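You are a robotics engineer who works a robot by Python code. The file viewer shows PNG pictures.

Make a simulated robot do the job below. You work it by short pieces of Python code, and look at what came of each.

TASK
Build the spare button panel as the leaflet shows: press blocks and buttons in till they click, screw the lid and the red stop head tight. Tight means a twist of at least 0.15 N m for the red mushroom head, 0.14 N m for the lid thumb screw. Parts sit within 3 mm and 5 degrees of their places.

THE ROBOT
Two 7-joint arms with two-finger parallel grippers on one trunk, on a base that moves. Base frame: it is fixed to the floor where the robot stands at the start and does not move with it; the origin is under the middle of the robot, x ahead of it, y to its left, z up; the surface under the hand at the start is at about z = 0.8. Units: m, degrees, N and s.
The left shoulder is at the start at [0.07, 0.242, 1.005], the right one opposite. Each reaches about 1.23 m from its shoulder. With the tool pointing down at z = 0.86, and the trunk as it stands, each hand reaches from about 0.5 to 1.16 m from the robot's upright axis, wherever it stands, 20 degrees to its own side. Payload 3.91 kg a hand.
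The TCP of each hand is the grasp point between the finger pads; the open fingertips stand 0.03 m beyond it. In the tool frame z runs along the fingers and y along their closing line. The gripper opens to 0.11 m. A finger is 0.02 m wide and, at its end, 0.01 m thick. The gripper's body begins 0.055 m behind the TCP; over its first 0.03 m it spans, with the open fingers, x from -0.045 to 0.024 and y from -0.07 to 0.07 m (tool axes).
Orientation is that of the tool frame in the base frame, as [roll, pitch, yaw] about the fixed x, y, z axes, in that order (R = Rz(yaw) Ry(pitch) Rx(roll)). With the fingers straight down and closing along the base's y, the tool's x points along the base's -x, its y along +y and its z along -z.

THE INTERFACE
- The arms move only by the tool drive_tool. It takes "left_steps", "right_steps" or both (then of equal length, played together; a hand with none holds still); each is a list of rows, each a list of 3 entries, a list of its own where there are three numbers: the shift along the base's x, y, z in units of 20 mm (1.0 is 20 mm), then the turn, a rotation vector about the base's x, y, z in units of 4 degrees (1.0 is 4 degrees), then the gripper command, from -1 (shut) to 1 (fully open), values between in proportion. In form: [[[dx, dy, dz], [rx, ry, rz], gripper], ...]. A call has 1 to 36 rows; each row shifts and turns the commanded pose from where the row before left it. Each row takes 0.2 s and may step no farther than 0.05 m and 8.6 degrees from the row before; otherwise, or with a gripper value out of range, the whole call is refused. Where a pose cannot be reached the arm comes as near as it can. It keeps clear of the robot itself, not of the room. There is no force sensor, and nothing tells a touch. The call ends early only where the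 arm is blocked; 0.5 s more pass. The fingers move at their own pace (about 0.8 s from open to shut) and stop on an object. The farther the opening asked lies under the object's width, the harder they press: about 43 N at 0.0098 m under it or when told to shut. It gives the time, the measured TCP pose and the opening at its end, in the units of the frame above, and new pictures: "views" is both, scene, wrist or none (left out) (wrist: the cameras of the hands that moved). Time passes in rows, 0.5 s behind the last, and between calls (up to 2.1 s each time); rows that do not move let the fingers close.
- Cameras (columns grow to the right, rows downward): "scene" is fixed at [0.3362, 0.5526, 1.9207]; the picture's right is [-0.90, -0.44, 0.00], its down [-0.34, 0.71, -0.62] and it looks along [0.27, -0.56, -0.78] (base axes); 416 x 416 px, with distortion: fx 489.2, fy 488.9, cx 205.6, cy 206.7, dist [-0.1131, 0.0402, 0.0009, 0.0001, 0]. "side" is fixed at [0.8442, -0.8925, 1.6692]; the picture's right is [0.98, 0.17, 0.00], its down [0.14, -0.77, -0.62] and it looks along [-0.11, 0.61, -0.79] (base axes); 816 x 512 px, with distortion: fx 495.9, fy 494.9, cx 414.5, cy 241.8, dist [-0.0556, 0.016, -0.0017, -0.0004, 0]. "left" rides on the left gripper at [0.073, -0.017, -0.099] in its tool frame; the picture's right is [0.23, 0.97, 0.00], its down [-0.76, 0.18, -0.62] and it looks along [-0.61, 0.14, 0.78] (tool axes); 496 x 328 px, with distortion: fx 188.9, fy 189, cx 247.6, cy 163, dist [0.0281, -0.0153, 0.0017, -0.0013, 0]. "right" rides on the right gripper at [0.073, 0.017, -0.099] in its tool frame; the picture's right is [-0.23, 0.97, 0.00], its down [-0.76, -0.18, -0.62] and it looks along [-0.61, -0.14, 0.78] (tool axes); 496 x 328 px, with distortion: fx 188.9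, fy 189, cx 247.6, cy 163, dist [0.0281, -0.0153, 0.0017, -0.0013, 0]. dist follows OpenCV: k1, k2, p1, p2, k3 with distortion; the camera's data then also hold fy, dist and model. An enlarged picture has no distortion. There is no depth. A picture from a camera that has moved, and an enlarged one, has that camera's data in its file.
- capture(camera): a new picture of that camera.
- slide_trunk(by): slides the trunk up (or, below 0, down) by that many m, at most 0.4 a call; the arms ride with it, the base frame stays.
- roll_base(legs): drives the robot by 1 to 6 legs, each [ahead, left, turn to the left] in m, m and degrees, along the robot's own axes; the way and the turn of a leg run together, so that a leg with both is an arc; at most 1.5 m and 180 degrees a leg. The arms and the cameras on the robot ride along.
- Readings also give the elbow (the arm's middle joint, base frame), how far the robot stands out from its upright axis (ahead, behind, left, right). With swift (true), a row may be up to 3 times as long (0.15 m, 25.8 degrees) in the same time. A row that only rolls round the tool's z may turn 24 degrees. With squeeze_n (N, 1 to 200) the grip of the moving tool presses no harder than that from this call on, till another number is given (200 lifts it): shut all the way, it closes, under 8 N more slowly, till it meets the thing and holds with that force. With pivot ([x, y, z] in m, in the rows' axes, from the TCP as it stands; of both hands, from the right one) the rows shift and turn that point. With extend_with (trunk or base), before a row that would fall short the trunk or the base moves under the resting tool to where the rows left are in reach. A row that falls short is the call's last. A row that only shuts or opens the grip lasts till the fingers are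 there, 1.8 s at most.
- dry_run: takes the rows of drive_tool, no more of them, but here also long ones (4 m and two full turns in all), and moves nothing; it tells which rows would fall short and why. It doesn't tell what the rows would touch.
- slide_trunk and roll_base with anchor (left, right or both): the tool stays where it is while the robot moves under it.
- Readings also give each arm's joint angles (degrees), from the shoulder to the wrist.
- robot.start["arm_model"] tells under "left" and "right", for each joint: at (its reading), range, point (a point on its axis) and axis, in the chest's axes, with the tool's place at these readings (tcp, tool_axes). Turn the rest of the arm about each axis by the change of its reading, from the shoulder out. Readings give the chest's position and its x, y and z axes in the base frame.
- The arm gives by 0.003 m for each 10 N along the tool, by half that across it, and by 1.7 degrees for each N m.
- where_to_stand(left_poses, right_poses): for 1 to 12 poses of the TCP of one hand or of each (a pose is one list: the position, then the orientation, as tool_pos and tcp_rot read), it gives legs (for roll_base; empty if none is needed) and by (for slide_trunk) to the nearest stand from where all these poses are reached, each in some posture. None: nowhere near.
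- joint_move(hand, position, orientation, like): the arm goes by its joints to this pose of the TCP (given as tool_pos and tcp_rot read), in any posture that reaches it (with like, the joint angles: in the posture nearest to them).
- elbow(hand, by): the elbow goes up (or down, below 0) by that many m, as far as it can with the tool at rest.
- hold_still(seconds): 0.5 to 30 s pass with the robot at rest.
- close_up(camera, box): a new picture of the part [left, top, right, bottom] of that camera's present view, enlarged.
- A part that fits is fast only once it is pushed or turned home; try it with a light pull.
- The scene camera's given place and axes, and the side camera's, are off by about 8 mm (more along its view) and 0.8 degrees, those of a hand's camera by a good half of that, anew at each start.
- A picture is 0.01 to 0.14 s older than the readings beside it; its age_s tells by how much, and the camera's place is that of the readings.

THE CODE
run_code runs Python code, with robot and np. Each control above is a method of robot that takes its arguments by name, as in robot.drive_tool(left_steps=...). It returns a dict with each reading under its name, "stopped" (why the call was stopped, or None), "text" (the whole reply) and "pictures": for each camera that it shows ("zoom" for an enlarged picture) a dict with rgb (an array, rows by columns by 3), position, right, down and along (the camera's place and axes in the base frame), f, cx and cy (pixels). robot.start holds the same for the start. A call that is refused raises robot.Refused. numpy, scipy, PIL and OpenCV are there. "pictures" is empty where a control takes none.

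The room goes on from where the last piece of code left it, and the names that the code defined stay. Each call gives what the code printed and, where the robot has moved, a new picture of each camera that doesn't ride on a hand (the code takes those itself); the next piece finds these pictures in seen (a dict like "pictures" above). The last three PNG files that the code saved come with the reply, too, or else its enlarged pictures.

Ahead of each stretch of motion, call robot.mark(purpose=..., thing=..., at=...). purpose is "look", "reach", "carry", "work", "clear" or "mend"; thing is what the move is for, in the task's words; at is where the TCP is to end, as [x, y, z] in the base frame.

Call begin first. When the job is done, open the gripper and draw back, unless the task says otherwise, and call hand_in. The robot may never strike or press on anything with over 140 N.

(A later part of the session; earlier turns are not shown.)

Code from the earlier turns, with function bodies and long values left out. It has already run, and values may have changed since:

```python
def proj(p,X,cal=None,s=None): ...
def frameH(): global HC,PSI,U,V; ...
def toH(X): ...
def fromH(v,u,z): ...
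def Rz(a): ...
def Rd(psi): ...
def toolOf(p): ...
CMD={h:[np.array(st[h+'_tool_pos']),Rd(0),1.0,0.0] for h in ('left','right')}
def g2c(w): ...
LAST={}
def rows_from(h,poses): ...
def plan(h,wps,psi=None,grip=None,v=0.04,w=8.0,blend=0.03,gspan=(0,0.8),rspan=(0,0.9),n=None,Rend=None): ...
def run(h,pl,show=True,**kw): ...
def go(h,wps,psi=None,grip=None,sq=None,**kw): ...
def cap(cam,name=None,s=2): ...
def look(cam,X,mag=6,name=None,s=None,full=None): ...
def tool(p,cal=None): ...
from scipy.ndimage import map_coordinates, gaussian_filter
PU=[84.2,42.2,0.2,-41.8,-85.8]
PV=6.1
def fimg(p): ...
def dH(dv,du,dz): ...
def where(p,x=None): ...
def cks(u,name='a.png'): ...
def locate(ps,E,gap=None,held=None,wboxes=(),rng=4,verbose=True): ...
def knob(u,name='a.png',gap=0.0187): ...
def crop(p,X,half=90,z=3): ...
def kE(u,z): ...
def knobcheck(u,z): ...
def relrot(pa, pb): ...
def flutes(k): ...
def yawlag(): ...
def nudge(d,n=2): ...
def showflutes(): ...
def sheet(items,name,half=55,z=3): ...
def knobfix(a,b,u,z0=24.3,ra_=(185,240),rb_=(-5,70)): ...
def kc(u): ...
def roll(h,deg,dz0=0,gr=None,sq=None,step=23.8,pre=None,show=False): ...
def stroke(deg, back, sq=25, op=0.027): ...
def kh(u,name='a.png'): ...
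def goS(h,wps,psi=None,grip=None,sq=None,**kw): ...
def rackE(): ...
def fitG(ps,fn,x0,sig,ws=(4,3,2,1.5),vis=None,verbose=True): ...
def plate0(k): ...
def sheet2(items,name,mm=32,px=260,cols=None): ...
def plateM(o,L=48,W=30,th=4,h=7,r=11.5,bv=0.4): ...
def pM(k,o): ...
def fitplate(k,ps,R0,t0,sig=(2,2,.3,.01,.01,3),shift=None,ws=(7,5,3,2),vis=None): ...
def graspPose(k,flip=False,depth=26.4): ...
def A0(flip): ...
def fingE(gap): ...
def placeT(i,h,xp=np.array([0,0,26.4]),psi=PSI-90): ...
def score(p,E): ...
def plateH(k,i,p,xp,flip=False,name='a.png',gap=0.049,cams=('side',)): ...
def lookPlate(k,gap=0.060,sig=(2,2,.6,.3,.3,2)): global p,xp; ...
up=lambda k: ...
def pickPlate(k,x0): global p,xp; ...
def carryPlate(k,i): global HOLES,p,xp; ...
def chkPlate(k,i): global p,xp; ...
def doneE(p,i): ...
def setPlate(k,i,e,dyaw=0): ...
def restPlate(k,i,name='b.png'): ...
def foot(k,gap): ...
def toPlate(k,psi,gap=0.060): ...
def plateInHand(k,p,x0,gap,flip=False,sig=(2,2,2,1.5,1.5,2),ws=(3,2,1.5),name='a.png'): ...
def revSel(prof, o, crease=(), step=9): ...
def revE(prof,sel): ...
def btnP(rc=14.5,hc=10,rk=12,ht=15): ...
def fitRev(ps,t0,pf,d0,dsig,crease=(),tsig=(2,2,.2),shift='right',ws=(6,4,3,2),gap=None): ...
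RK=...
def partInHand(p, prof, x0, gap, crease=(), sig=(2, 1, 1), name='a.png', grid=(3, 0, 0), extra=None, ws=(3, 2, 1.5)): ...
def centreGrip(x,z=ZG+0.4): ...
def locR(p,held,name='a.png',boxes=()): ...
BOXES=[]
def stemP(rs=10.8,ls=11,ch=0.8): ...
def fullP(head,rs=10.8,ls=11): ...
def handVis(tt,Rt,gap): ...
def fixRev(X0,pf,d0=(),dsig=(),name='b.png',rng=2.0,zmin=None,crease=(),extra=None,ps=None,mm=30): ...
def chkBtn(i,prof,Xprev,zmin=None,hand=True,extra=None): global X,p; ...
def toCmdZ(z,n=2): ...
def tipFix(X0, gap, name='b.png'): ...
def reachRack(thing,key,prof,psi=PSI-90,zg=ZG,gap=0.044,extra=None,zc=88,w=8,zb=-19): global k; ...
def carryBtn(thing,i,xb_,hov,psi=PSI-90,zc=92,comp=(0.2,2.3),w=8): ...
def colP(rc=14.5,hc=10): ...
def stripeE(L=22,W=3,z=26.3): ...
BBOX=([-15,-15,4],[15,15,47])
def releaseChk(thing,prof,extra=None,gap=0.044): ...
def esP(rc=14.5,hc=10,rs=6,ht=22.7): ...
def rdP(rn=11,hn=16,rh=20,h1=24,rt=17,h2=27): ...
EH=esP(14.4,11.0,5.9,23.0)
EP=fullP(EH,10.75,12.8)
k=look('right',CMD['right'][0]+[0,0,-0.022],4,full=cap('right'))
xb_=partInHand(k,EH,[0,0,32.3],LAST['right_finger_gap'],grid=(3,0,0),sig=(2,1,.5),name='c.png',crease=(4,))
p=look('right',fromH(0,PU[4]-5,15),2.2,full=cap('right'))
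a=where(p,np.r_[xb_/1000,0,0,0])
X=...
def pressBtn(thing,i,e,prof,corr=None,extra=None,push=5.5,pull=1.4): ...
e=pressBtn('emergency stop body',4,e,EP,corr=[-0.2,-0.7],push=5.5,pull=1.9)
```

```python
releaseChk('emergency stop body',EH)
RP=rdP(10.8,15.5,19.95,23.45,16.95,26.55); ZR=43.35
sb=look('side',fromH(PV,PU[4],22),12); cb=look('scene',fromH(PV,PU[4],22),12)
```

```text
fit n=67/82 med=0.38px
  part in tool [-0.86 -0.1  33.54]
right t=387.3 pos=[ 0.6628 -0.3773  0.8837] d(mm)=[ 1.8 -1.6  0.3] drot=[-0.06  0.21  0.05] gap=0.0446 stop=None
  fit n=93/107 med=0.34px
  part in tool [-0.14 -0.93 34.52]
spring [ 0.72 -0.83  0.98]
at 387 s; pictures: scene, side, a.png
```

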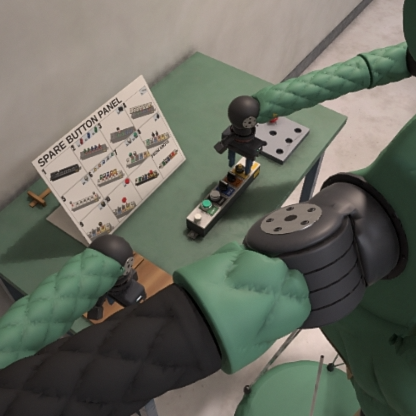

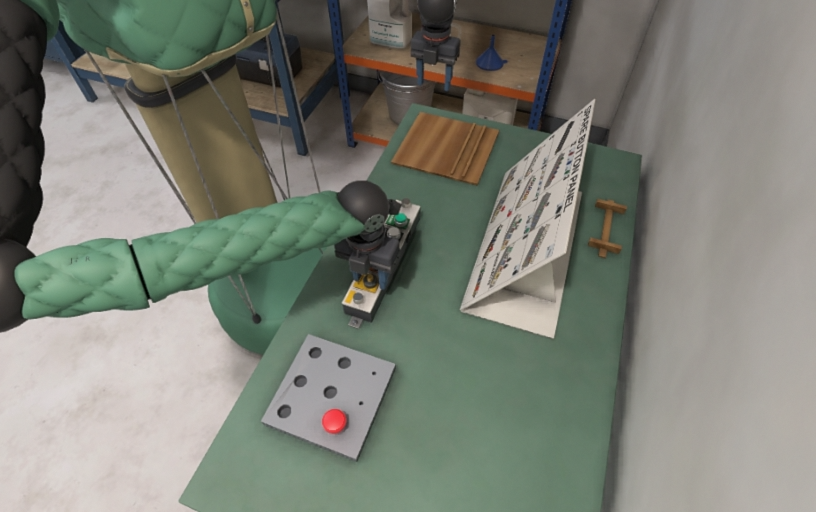

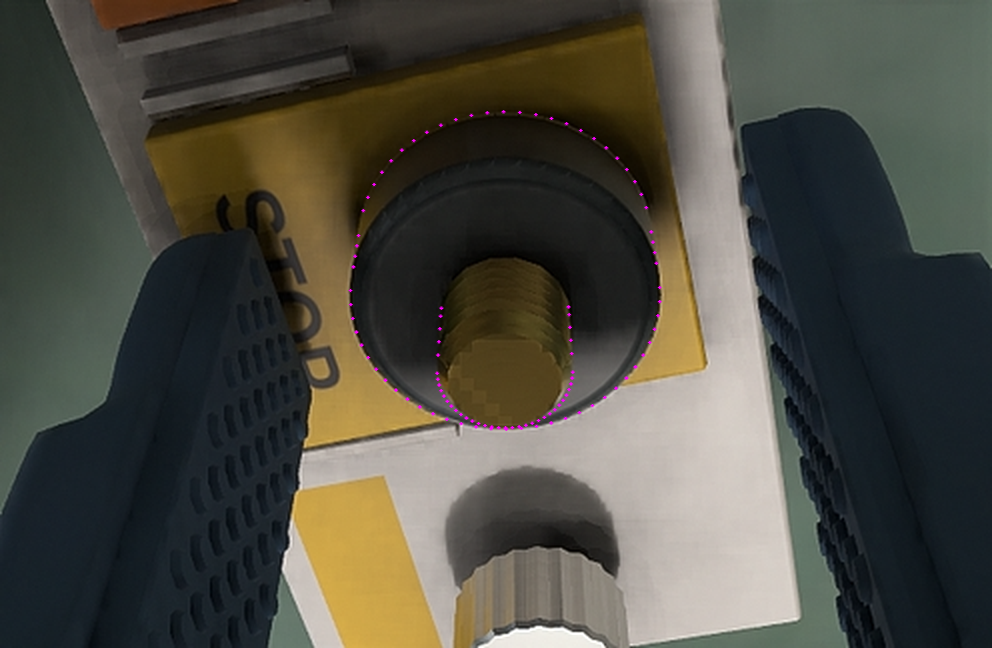

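```python
def reachRed(psi=-30):
    global k
    B=fromH(*RK['red'],-19); tgt=B+dH(0.0,0.3,ZR); p0=CMD['right'][0]
    robot.mark(purpose='reach',thing='red mushroom head',at=[float(a) for a in tgt])
    pl=plan('right',[np.r_[p0[:2],HC[2]+0.094],np.r_[tgt[:2],HC[2]+0.094],tgt],psi=psi,grip=0.057,v=0.04,w=12,blend=[0.02,0.03],rspan=(0.22,0.8),gspan=(0.2,0.5))
    t=robot.dry_run(right_steps=rows_from('right',pl[0]))['text']; assert 'every row' in t,t
    r=run('right',pl,swift=True); print(r['right_joint angles'])
    k=look('right',B+[0,0,0.018],3.2,full=cap('right')); tt,Rt=tool(k); x0=Rt.T@(B-tt)*1000; print('  predicted',x0.round(2))
    return partInHand(k,RP,x0,0.057,grid=(3,3,0),sig=(2,2,1),crease=(4,5))
xb_=reachRed()
```

```text
right t=391.2 pos=[ 0.662  -0.6533  0.8631] d(mm)=[ 1.2  1.6 -1.3] drot=[ 0.26 -0.15 -0.1 ] gap=0.0573 stop=None
[67.1, 50.7, -94.9, 90.5, -105.8, 67.4, -136.7]
  predicted [-0.   -2.43 40.93]
  fit n=137/143 med=0.12px
  part in tool [-0.87 -1.04 42.31]
at 391 s; pictures: scene, side, a.png
```

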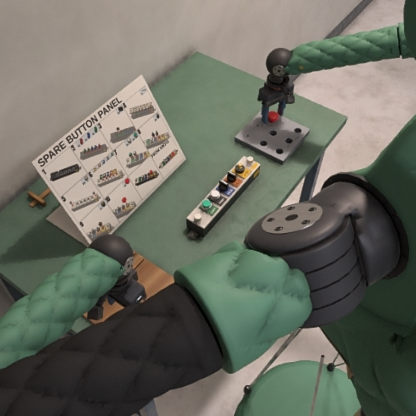

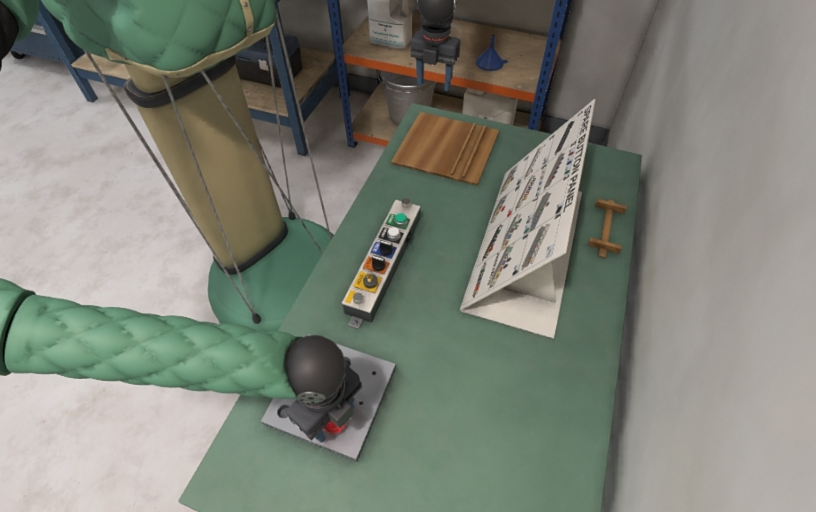

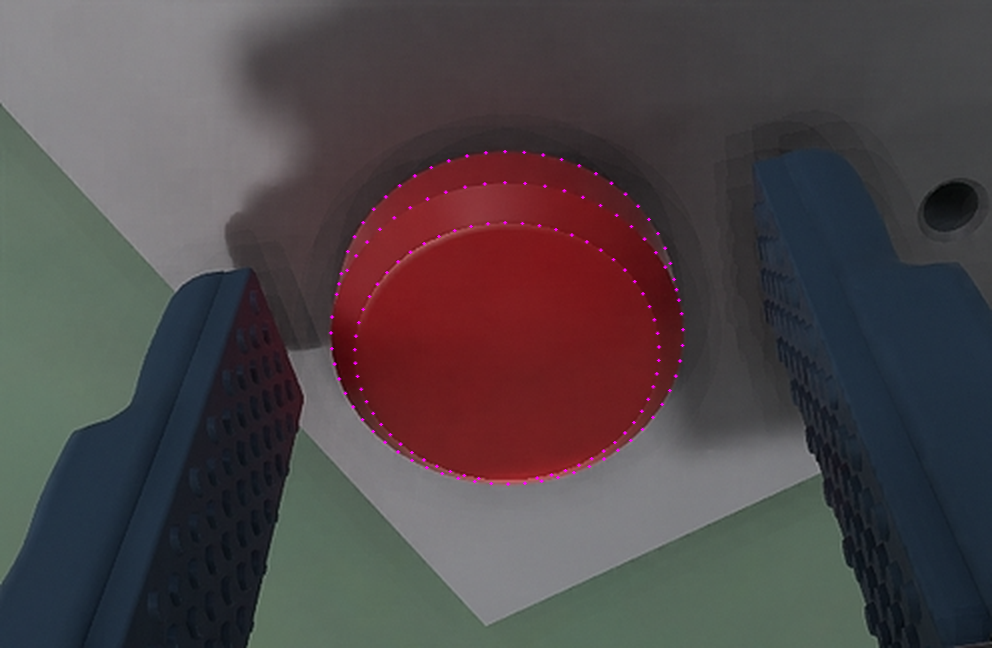

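```python
p0,R,g,ps=CMD['right']; q=p0+R@np.array([-0.8,-1.0,-0.5])/1000
run('right',([(q,R,g),(q,R,-1.0)],ps),squeeze_n=15)
k=look('right',CMD['right'][0]+[0,0,-0.022],3.2,full=cap('right'))
xb_=partInHand(k,RP,[0,0,42.9],LAST['right_finger_gap']+0.001,grid=(2,0,2),sig=(2,1,1),name='c.png',crease=(4,5))
B=fromH(PV,PU[4],9.2); ps_=[look('side',B+[0,0,0.012],12),look('scene',B+[0,0,0.012],12)]
tE,ED,it=fitRev(ps_,B,esP,[14.4,11.2,5.9,23.0],[.2,.5,.3,.5],crease=(4,),tsig=(1,1,.3),ws=(4,3,2,1.5)); sheet2(it,'a.png',28,330)
```

```text
right t=393.5 pos=[ 0.6614 -0.6572  0.8627] d(mm)=[ 0.5 -1.1 -2.2] drot=[0.14 0.04 0.3 ] gap=0.0388 stop=None
  fit n=125/133 med=0.10px
  part in tool [-0.43 -0.07 42.39]
  fit n=149/183 med=0.34px
  at [  5.91 -86.35   9.42] shift [ 0. -0. -0.] dims [14.39 11.55  5.83 22.57]
at 393 s; pictures: scene, side, c.png, a.png
```

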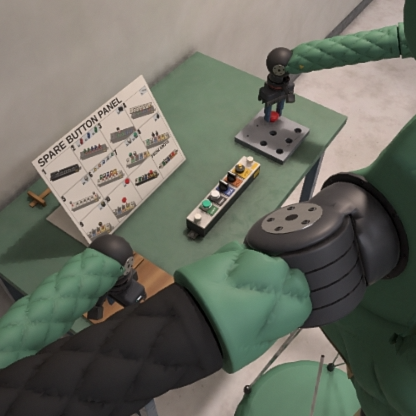

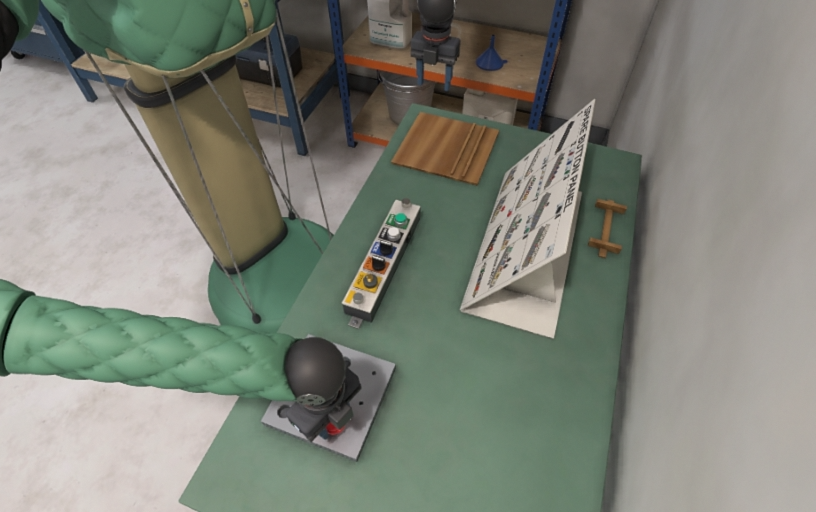

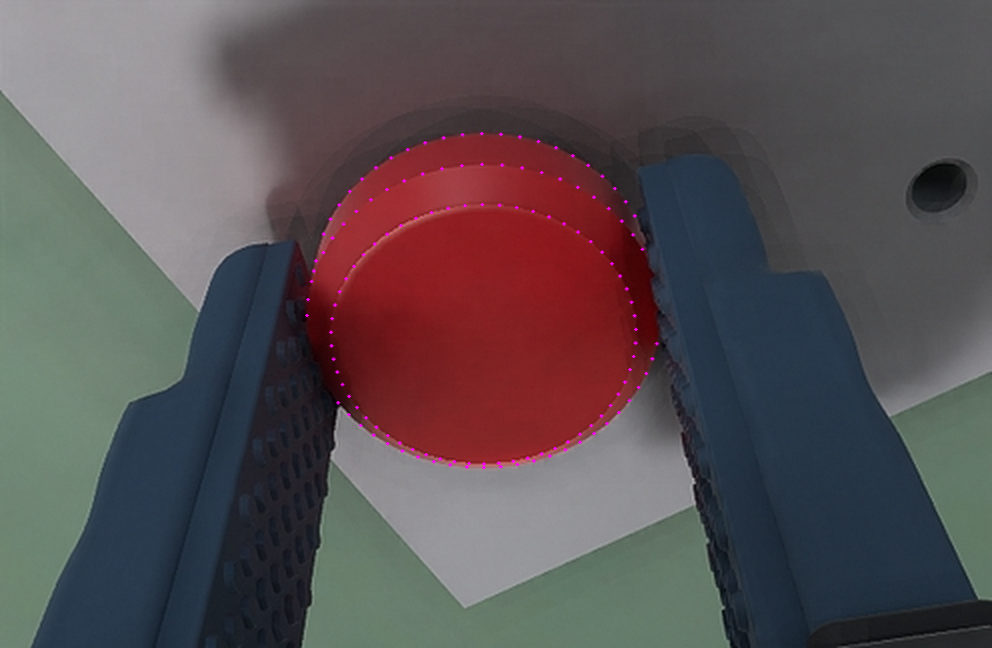

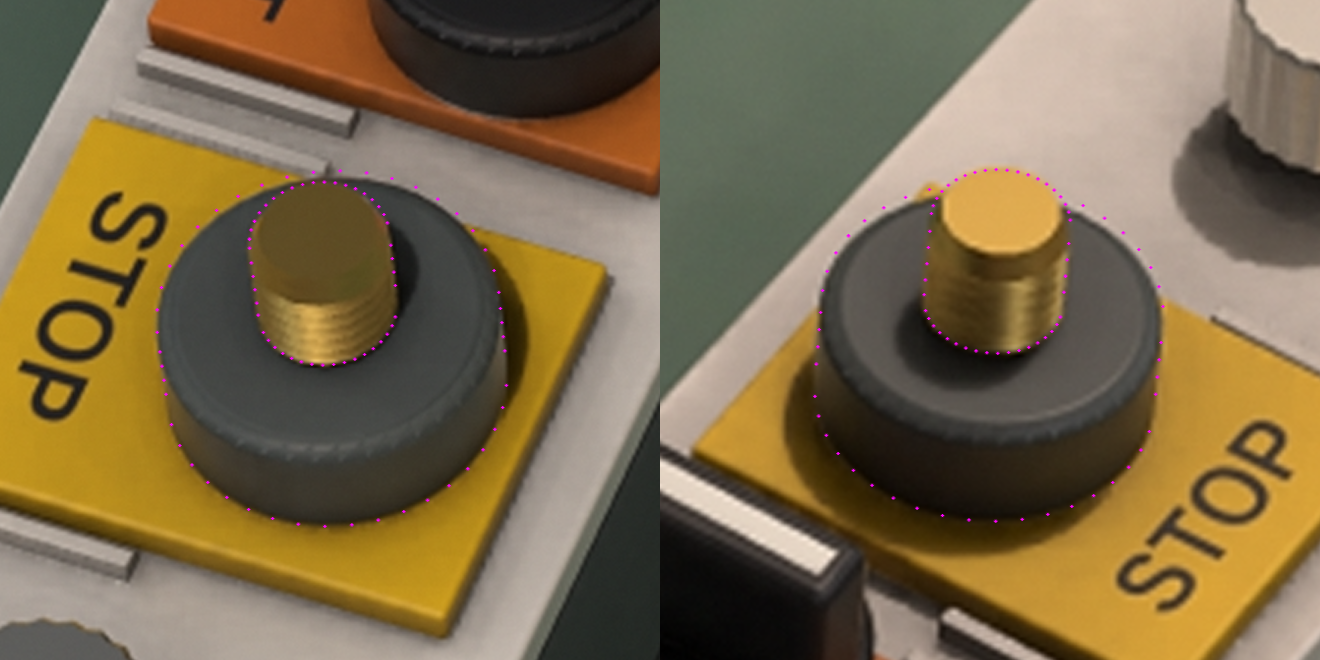

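```python
SV,SU=5.9,-86.25
psiE=38; p0=CMD['right'][0]; tgt=fromH(SV-0.3,SU+0.3,36.3)-Rd(psiE)@xb_/1000
robot.mark(purpose='carry',thing='red mushroom head',at=[float(a) for a in fromH(SV,SU,26+xb_[2])])
pl=plan('right',[np.r_[p0[:2],HC[2]+0.102],np.r_[tgt[:2],HC[2]+0.102],tgt],psi=psiE,v=0.032,w=8,blend=[0.04,0.018],rspan=(0.12,0.88))
t=robot.dry_run(right_steps=rows_from('right',pl[0]))['text']; print(t,len(pl[0])); assert 'every row' in t
r=run('right',pl); print(r['right_joint angles'])
BOXES.append(([SV-14,SU-14,9],[SV+14,SU+14,21]))
RBOX=([-21,-21,14],[21,21,43])
def chkRed(Xp,hand=True,name='b.png'):
    global p,X,xb_
    F=cap('right')
    k=look('right',CMD['right'][0]+[0,0,-0.022],3.2,full=F)
    xb_=partInHand(k,RP,xb_,LAST['right_finger_gap']+0.001,grid=(1.4,0,1.4),sig=(2,1,1),name=None,crease=(4,5))
    if hand:
        p=look('right',fromH(0,PU[4],20),1.8,full=F); locR(p,RBOX); a=where(p,np.r_[xb_/1000,0,0,0]); print('  hand cam off',(a-[SV,SU,21]).round(2))
    X,_=fixRev(Xp,lambda:RP,crease=(4,5),name=name,mm=40,ps=[look('side',Xp+[0,0,0.012],12),look('scene',Xp+[0,0,0.012],12)]); e=toH(X)-[SV,SU,21]
    print('  off',e.round(2),'cmd z',round(toH(CMD['right'][0])[2]-xb_[2]-21,2),'lag',yawlag()); return e
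e=chkRed(fromH(SV,SU,36.3))
```

```text
every row is in reach 15
right t=396.7 pos=[ 0.6596 -0.3784  0.9181] d(mm)=[-0.3 -1.7 -0.6] drot=[0.33 0.39 0.1 ] gap=0.0388 stop=None
[73.5, 40.2, -103.4, 112.0, -111.4, 73.0, -171.9]
  fit n=123/130 med=0.12px
  part in tool [-0.43 -0.05 42.4 ]
  locate n=239/246 med=0.35px shift=[-1.    0.71  0.39]
  part at H [  6.08 -85.42  35.3 ] yaw 47.93 tilt [0.41 0.43]  tool-cmd [ 0.86  0.27 -0.99]
  hand cam off [ 0.18  0.83 14.3 ]
  fit n=81/96 med=0.25px
  fixed cams: at [  5.91 -86.15  35.45] dims []
  off [ 0.01  0.1  14.45] cmd z 15.29 lag (np.float64(0.14), np.float64(0.1))
at 397 s; pictures: scene, side, a.png, b.png
```

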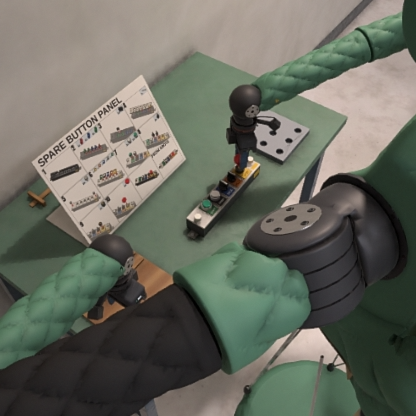

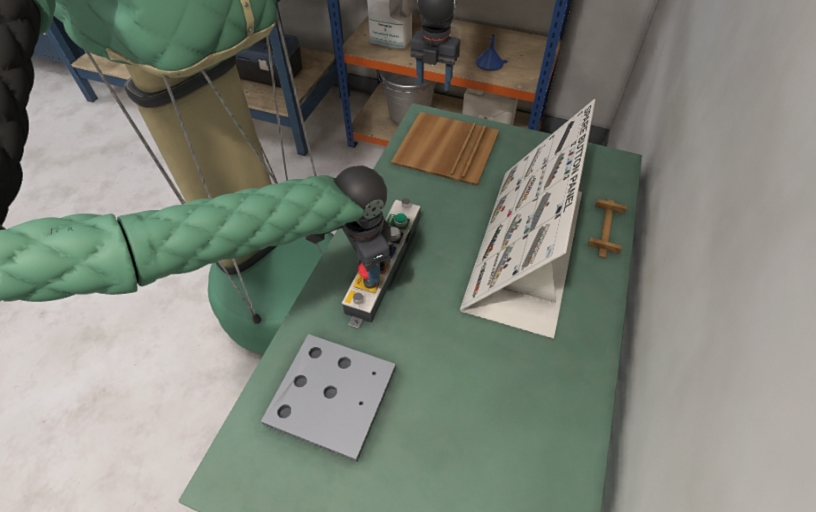

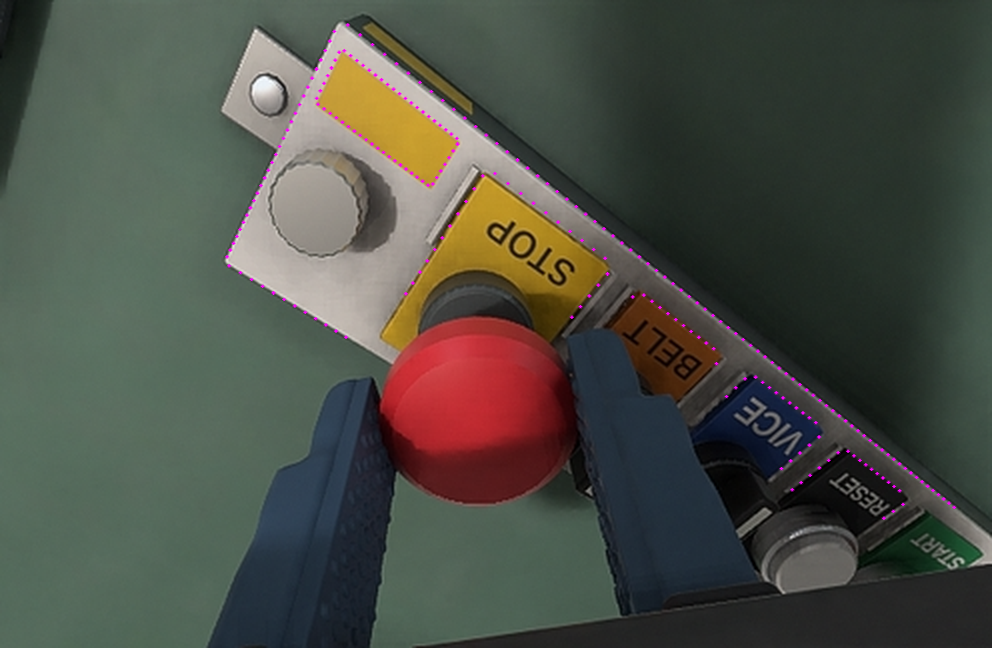

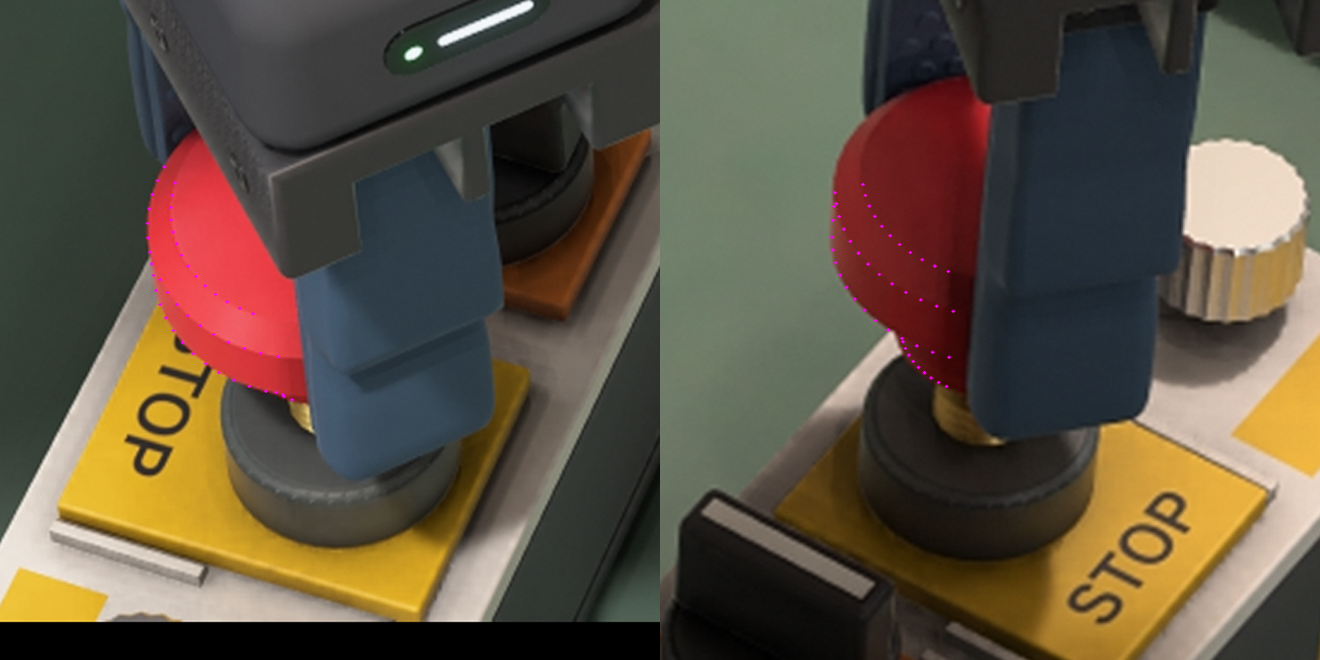

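```python
p0=CMD['right'][0]; d=dH(-0.1,-0.3,-8.5)
go('right',[p0+d],psi=CMD['right'][3]-5,n=5,rspan=(0,0.5))
e=chkRed(X+d)
```

```text
right t=397.9 pos=[ 0.661  -0.3783  0.9103] d(mm)=[ 1.2 -1.3  0.1] drot=[ 0.14 -0.03  0.2 ] gap=0.0388 stop=None
  fit n=123/130 med=0.14px
  part in tool [-0.45 -0.04 42.61]
  locate n=235/243 med=0.29px shift=[-0.06  1.25  0.36]
  part at H [  6.49 -85.69  27.39] yaw 42.92 tilt [ 0.14 -0.  ]  tool-cmd [ 0.98  0.45 -0.18]
  hand cam off [0.59 0.56 6.39]
  fit n=67/71 med=0.20px
  fixed cams: at [  6.3  -86.35  27.72] dims []
  off [ 0.4  -0.1   6.72] cmd z 6.57 lag (np.float64(0.1), np.float64(0.2))
at 398 s; pictures: scene, side, a.png, b.png
```

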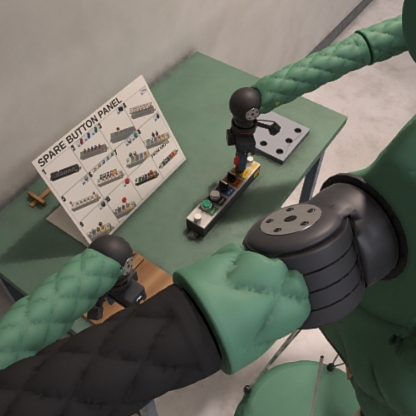

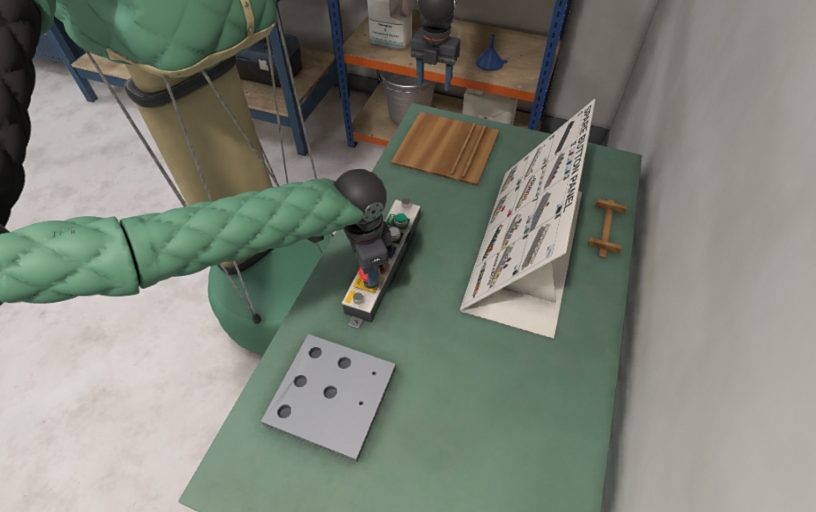

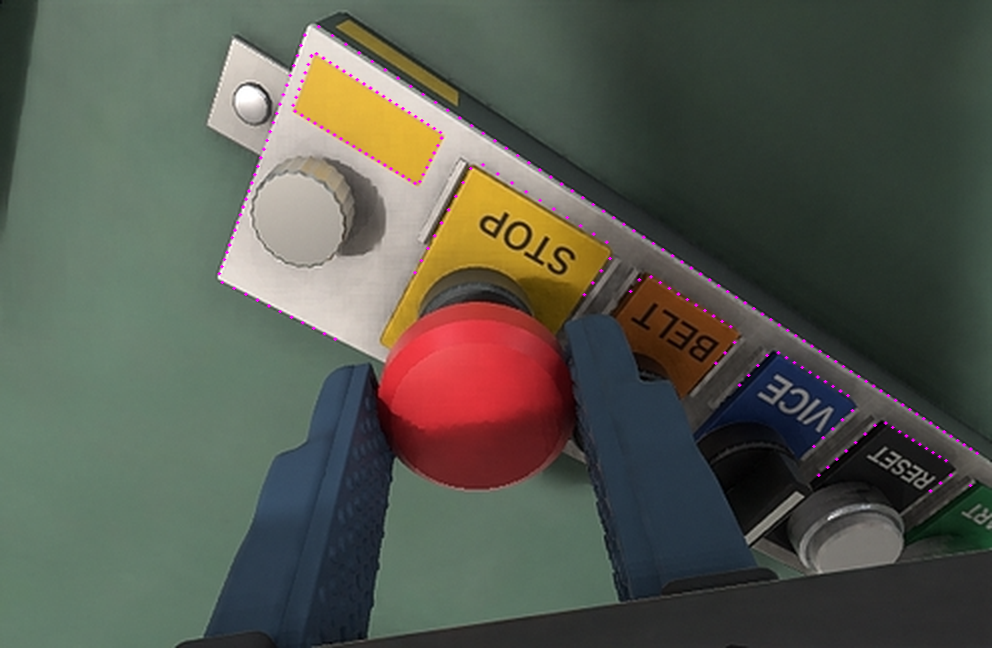

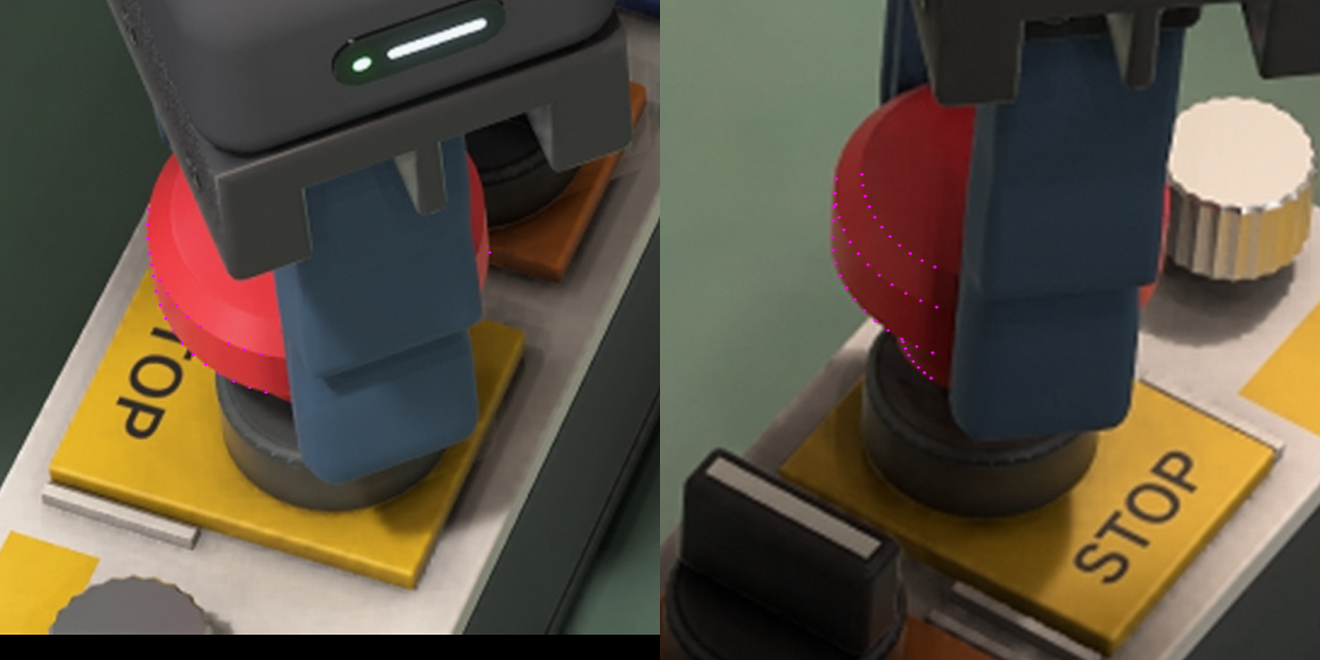

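```python
p0=CMD['right'][0]; d=dH(-0.4,0,-3.5)
go('right',[p0+d],n=3)
e=chkRed(X+d*0.6)
```

```text
right t=398.5 pos=[ 0.661  -0.3784  0.9099] d(mm)=[ 1.6 -1.5  3.2] drot=[ 0.14 -0.03  0.2 ] gap=0.0388 stop=None
  fit n=123/133 med=0.14px
  part in tool [-0.46 -0.07 42.6 ]
  locate n=234/243 med=0.28px shift=[0.   1.2  0.53]
  part at H [  6.52 -85.73  27.11] yaw 42.94 tilt [ 0.15 -0.02]  tool-cmd [1.38 0.42 3.02]
  hand cam off [0.62 0.52 6.11]
  fit n=62/68 med=0.14px
  fixed cams: at [  6.31 -86.35  27.26] dims []
  off [ 0.41 -0.1   6.26] cmd z 3.09 lag (np.float64(0.11), np.float64(0.2))
at 399 s; pictures: scene, side, a.png, b.png
```

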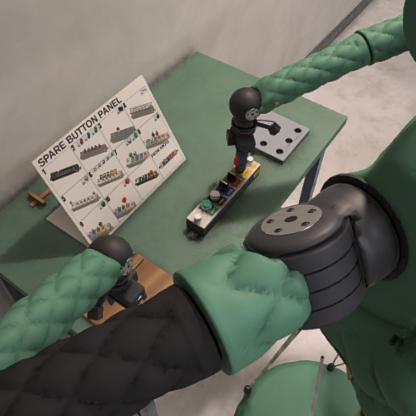

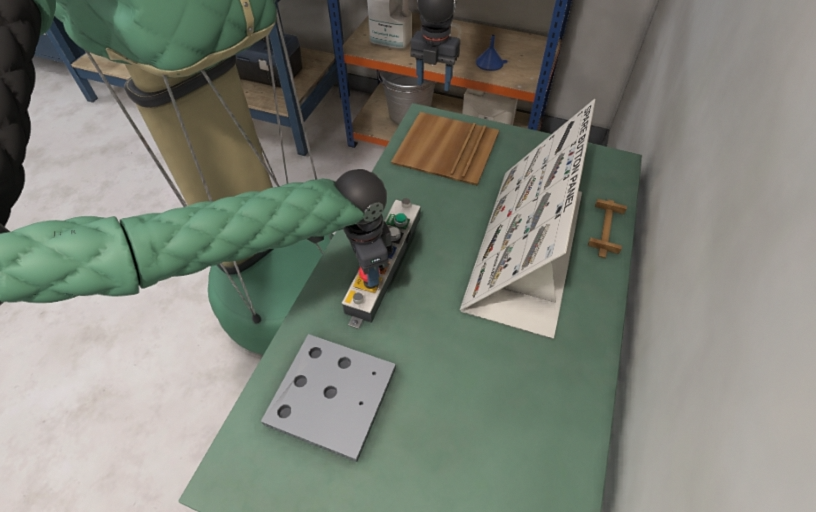

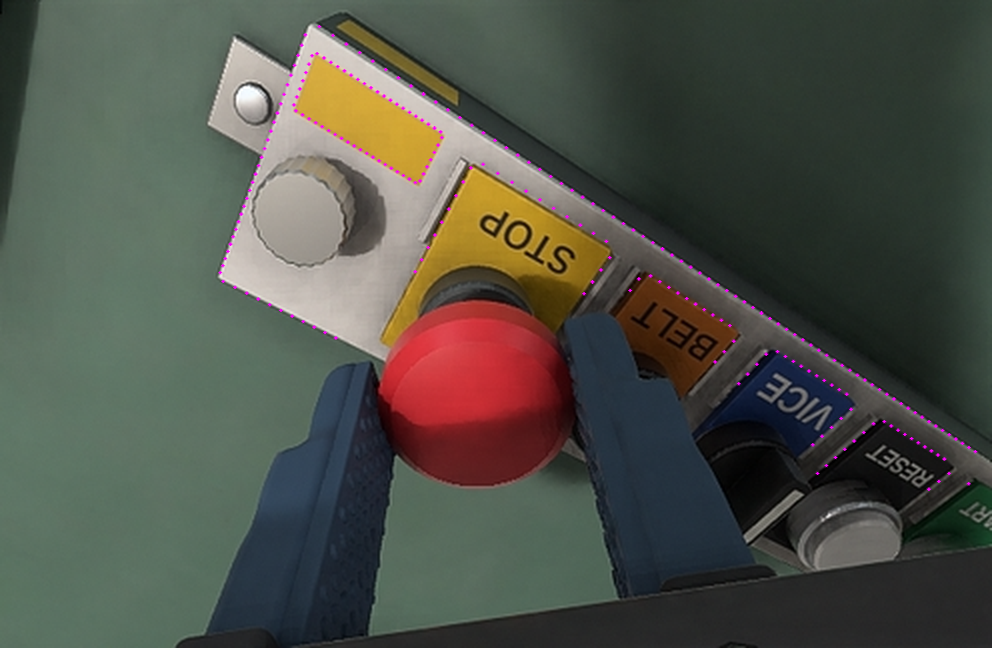

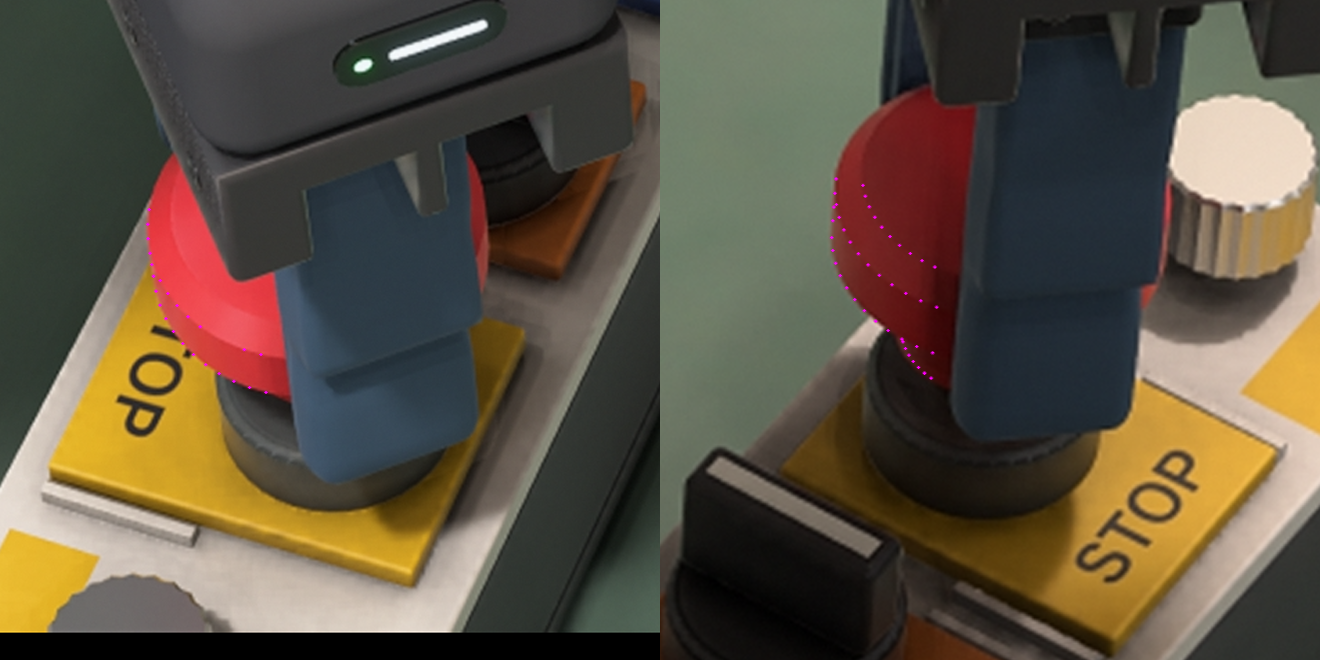

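```python
robot.mark(purpose='work',thing='red mushroom head',at=[float(a) for a in fromH(SV,SU,21+xb_[2])])
roll('right',-340,sq=15,pre=dH(-0.3,0,0.3))
e=chkRed(fromH(SV,SU,26.0))
```

```text
J7 152.2 t 402.5
  fit n=126/130 med=0.17px
  part in tool [-0.52 -0.05 42.59]
  locate n=140/143 med=0.34px shift=[-1.94  1.12  0.86]
  part at H [  5.47 -85.57  26.42] yaw 62.95 tilt [ 0.33 -0.19]  tool-cmd [0.63 0.25 2.02]
  hand cam off [-0.43  0.68  5.42]
  fit n=126/147 med=0.22px
  fixed cams: at [  5.41 -86.25  26.73] dims []
  off [-0.49  0.    5.73] cmd z 3.4 lag (np.float64(0.11), np.float64(0.0))
at 402 s; pictures: scene, side, a.png, b.png
```

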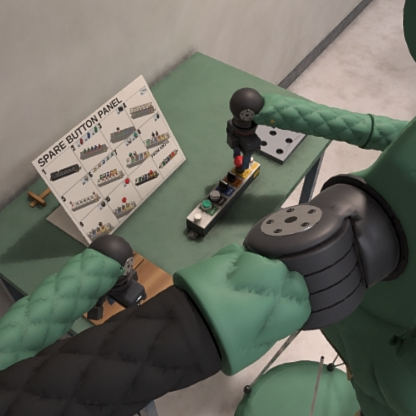

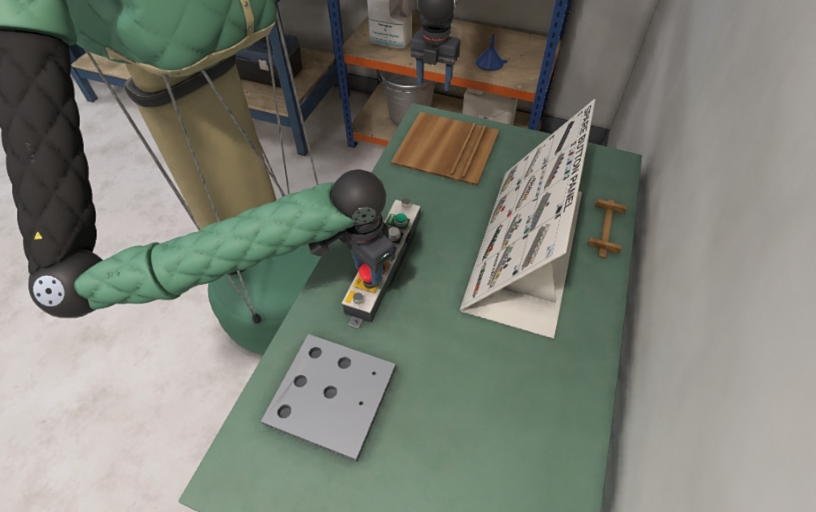

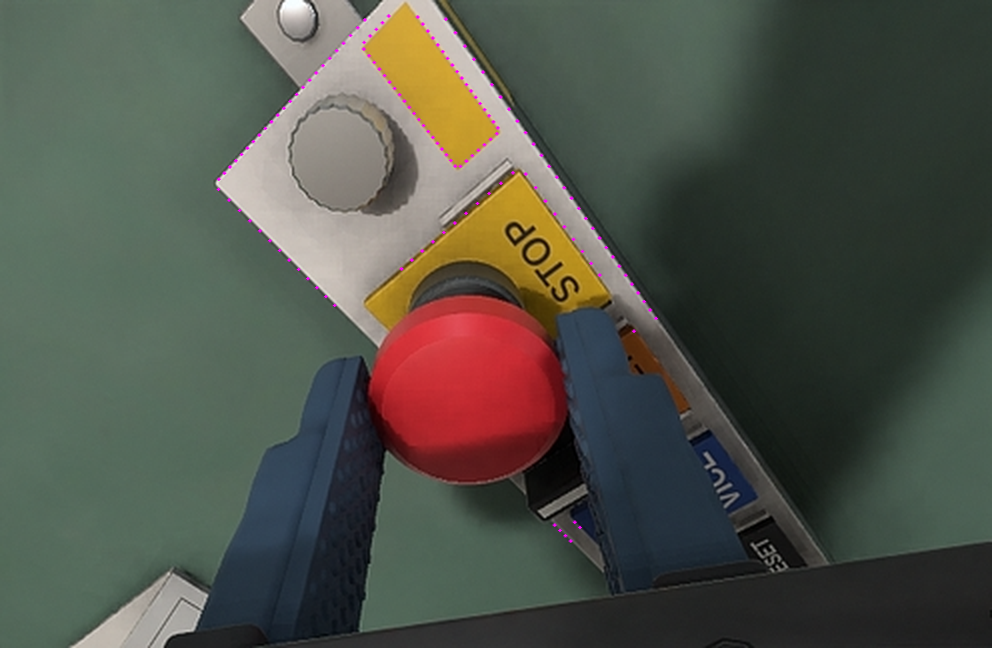

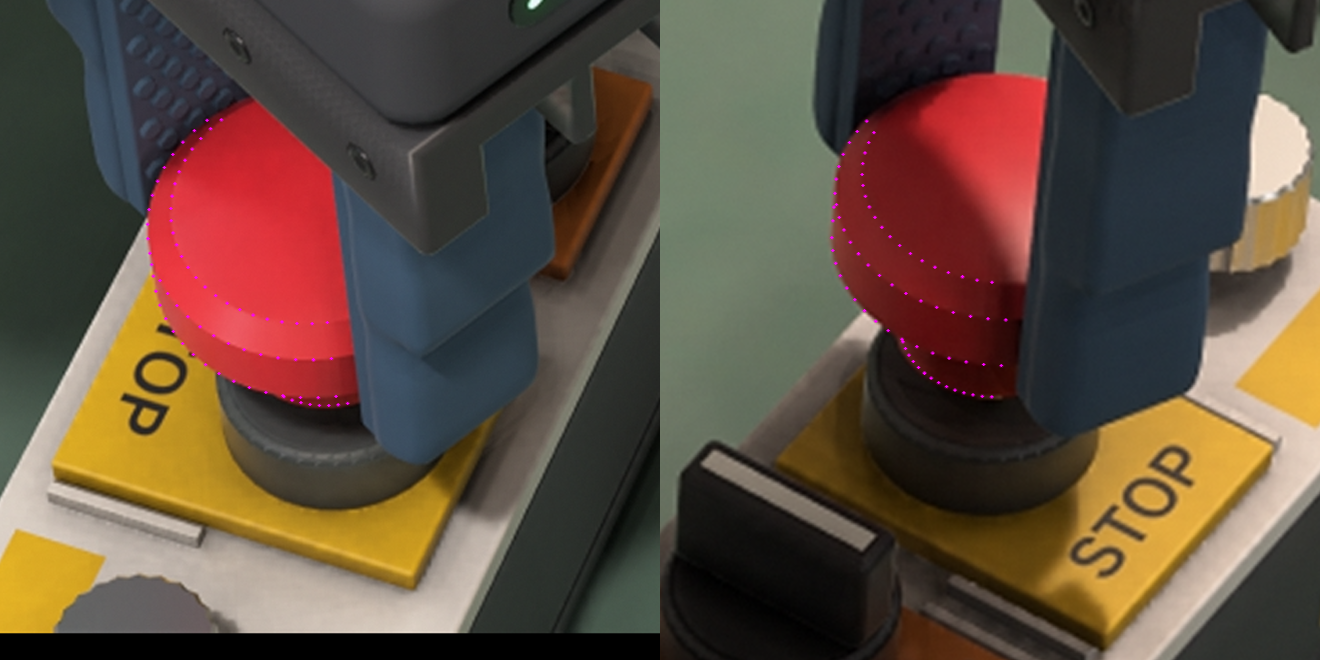

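```python
def stroke2(deg,back,rise,sink,sq=15,op=0.047,lat=(0,0)):
    p,R,g,ps=CMD['right']; poses=[(p,R,g2c(op))]; p1=p+dH(lat[0],lat[1],rise)
    def fr(deg):
        n=int(np.ceil(abs(deg)/24.5+1)); w=np.ones(n); w[0]=w[-1]=0.5; return np.cumsum(w)/w.sum()
    poses+=[(p+(p1-p)*min(1,f*4),Rz(back*f)@R,g2c(op)) for f in fr(back)]; R2=poses[-1][1]; poses+=[(p1,R2,-1.0)]
    poses+=[(p1+[0,0,-sink/1000*(0.35+0.65*f)],Rz(-deg*f)@R2,-1.0) for f in fr(deg)]
    assert len(poses)<=36
    r=run('right',(poses,ps+back-deg),squeeze_n=sq,swift=True); print('  J7',r['right_joint angles'][6],len(poses)); return r
stroke2(340,335,1.0,2.0,lat=(0.3,0))
xb_=np.array([0,0,41.3]); e=chkRed(fromH(SV,SU,25.5))
```

```text
right t=410.2 pos=[ 0.6609 -0.3774  0.9079] d(mm)=[ 1.5 -0.5  1.9] drot=[ 0.35  0.09 -0.4 ] gap=0.0384 stop=None
  J7 157.3 32
  fit n=120/127 med=0.25px
  part in tool [-0.99 -0.06 41.63]
  locate n=185/185 med=0.41px shift=[-0.67  0.35  0.27]
  part at H [  6.1  -84.85  25.85] yaw 57.36 tilt [0.44 0.  ]  tool-cmd [0.82 0.56 1.49]
  hand cam off [0.2  1.4  4.85]
  fit n=119/131 med=0.26px
  fixed cams: at [  5.9  -85.57  26.53] dims []
  off [-0.    0.68  5.53] cmd z 3.35 lag (np.float64(-0.46), np.float64(-0.4))
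at 410 s; pictures: scene, side, a.png, b.png
```

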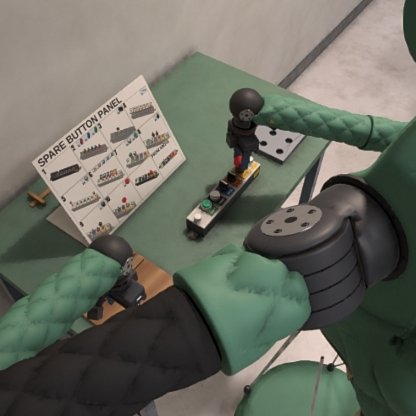

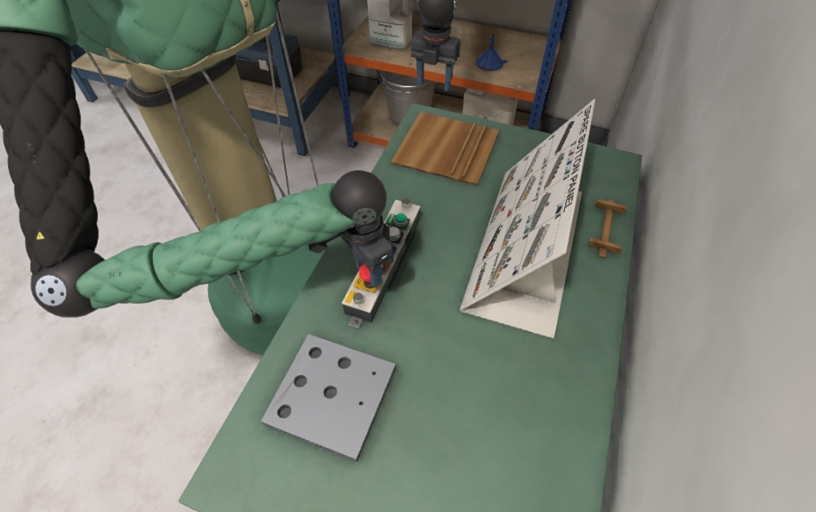

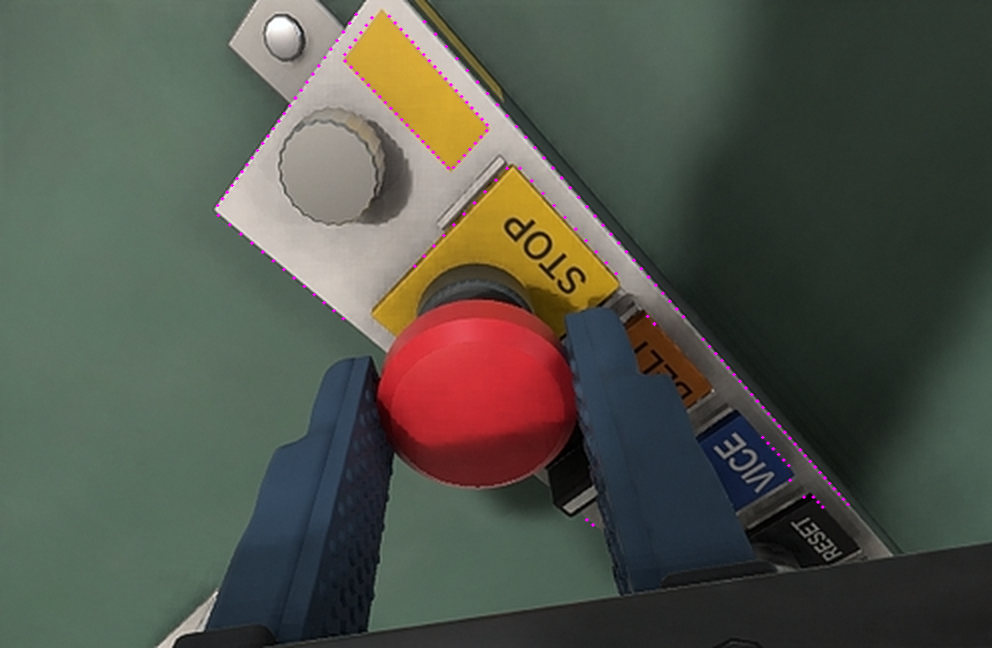

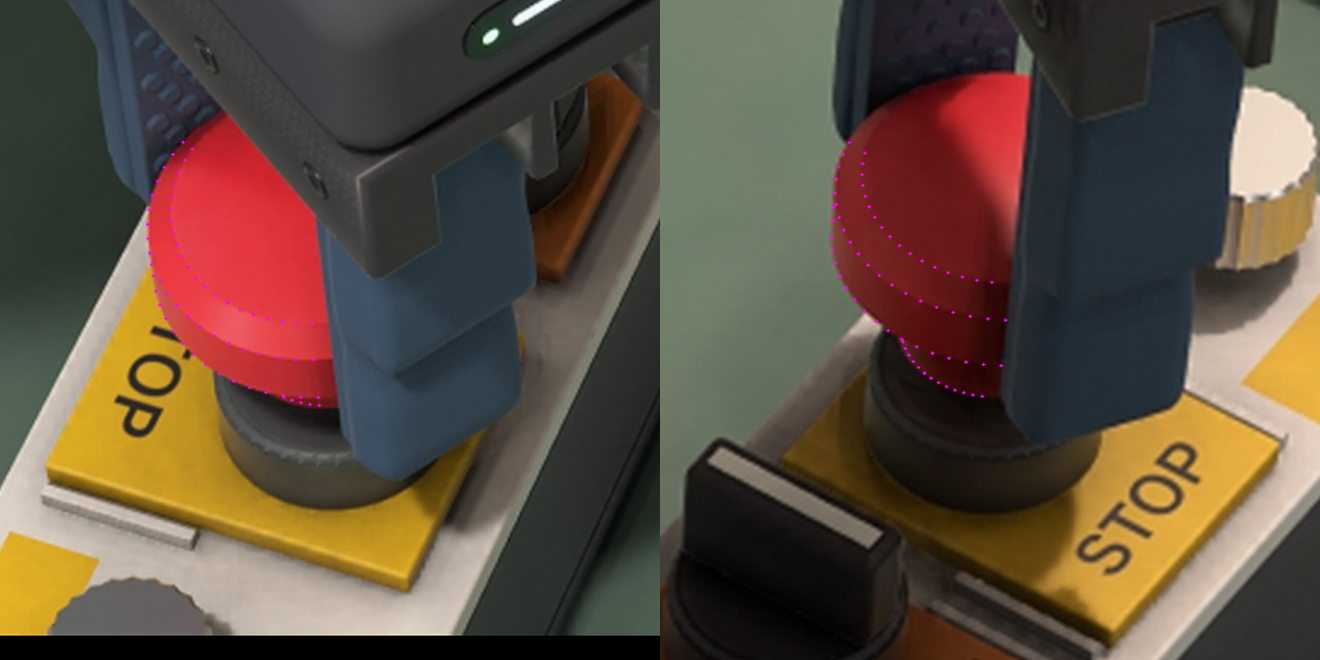

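```python
F=cap('right'); tt,Rt=toolOf(F)
kk=look('right',tt+Rt@np.array([0,0,0.021]),4.2,'a.png',full=F)
def rimProfile(p,x,r,z,a0,a1,n=400,w=0.5):
    tt,Rt=tool(p); a=np.radians(np.linspace(a0,a1,n)); dr=np.linspace(-w,w,41)
    im=fimg(p); out=[]
    Q=np.stack([x[0]+(r+dr[None,:])*np.cos(a)[:,None],x[1]+(r+dr[None,:])*np.sin(a)[:,None],np.full((n,41),x[2]-z)],-1).reshape(-1,3)
    uv=proj(p,tt+Q@Rt.T/1000,None,1); I=np.stack([map_coordinates(im[...,c],[uv[:,1],uv[:,0]],order=1) for c in range(3)],-1).reshape(n,41,3)
    g=np.linalg.norm(np.gradient(gaussian_filter(I,(1,1.5,0)),axis=1),axis=2); g=np.maximum(g-0.5*g.max(1,keepdims=True),0)
    return np.degrees(a),(g*dr).sum(1)/g.sum(1)
def spec(a,d):
    d=d-gaussian_filter(d,30); Ns=np.arange(16,100); c=np.array([np.mean(d*np.exp(-1j*np.radians(a)*N))*2 for N in Ns]); return Ns,c
for nm,r_,z_,a0,a1 in (('rim bottom',19.95,15.5,-55,55),('crease1',19.95,23.45,-55,55),('crease2',16.95,26.55,-60,60),('far',19.95,23.45,130,230)):
    a,d=rimProfile(kk,xb_,r_,z_,a0,a1); Ns,c=spec(a,d); j=np.argsort(-abs(c))[:4]; print(nm,Ns[j],abs(c[j]).round(3),d.mean().round(2))
sA=look('side',fromH(SV,SU,32),12); cA=look('scene',fromH(SV,SU,32),12); sheet2([(sA,fromH(SV,SU,30),None),(cA,fromH(SV,SU,30),None)],'b.png',26,380)
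```

```text
rim bottom [40 41 39 22] [0.027 0.024 0.022 0.018] 0.05
crease1 [40 39 41 17] [0.025 0.023 0.018 0.018] -0.1
crease2 [16 17 39 25] [0.028 0.027 0.024 0.024] -0.09
far [19 18 20 16] [0.02 0.02 0.02 0.02] -0.08
at 410 s; pictures: a.png, b.png
```

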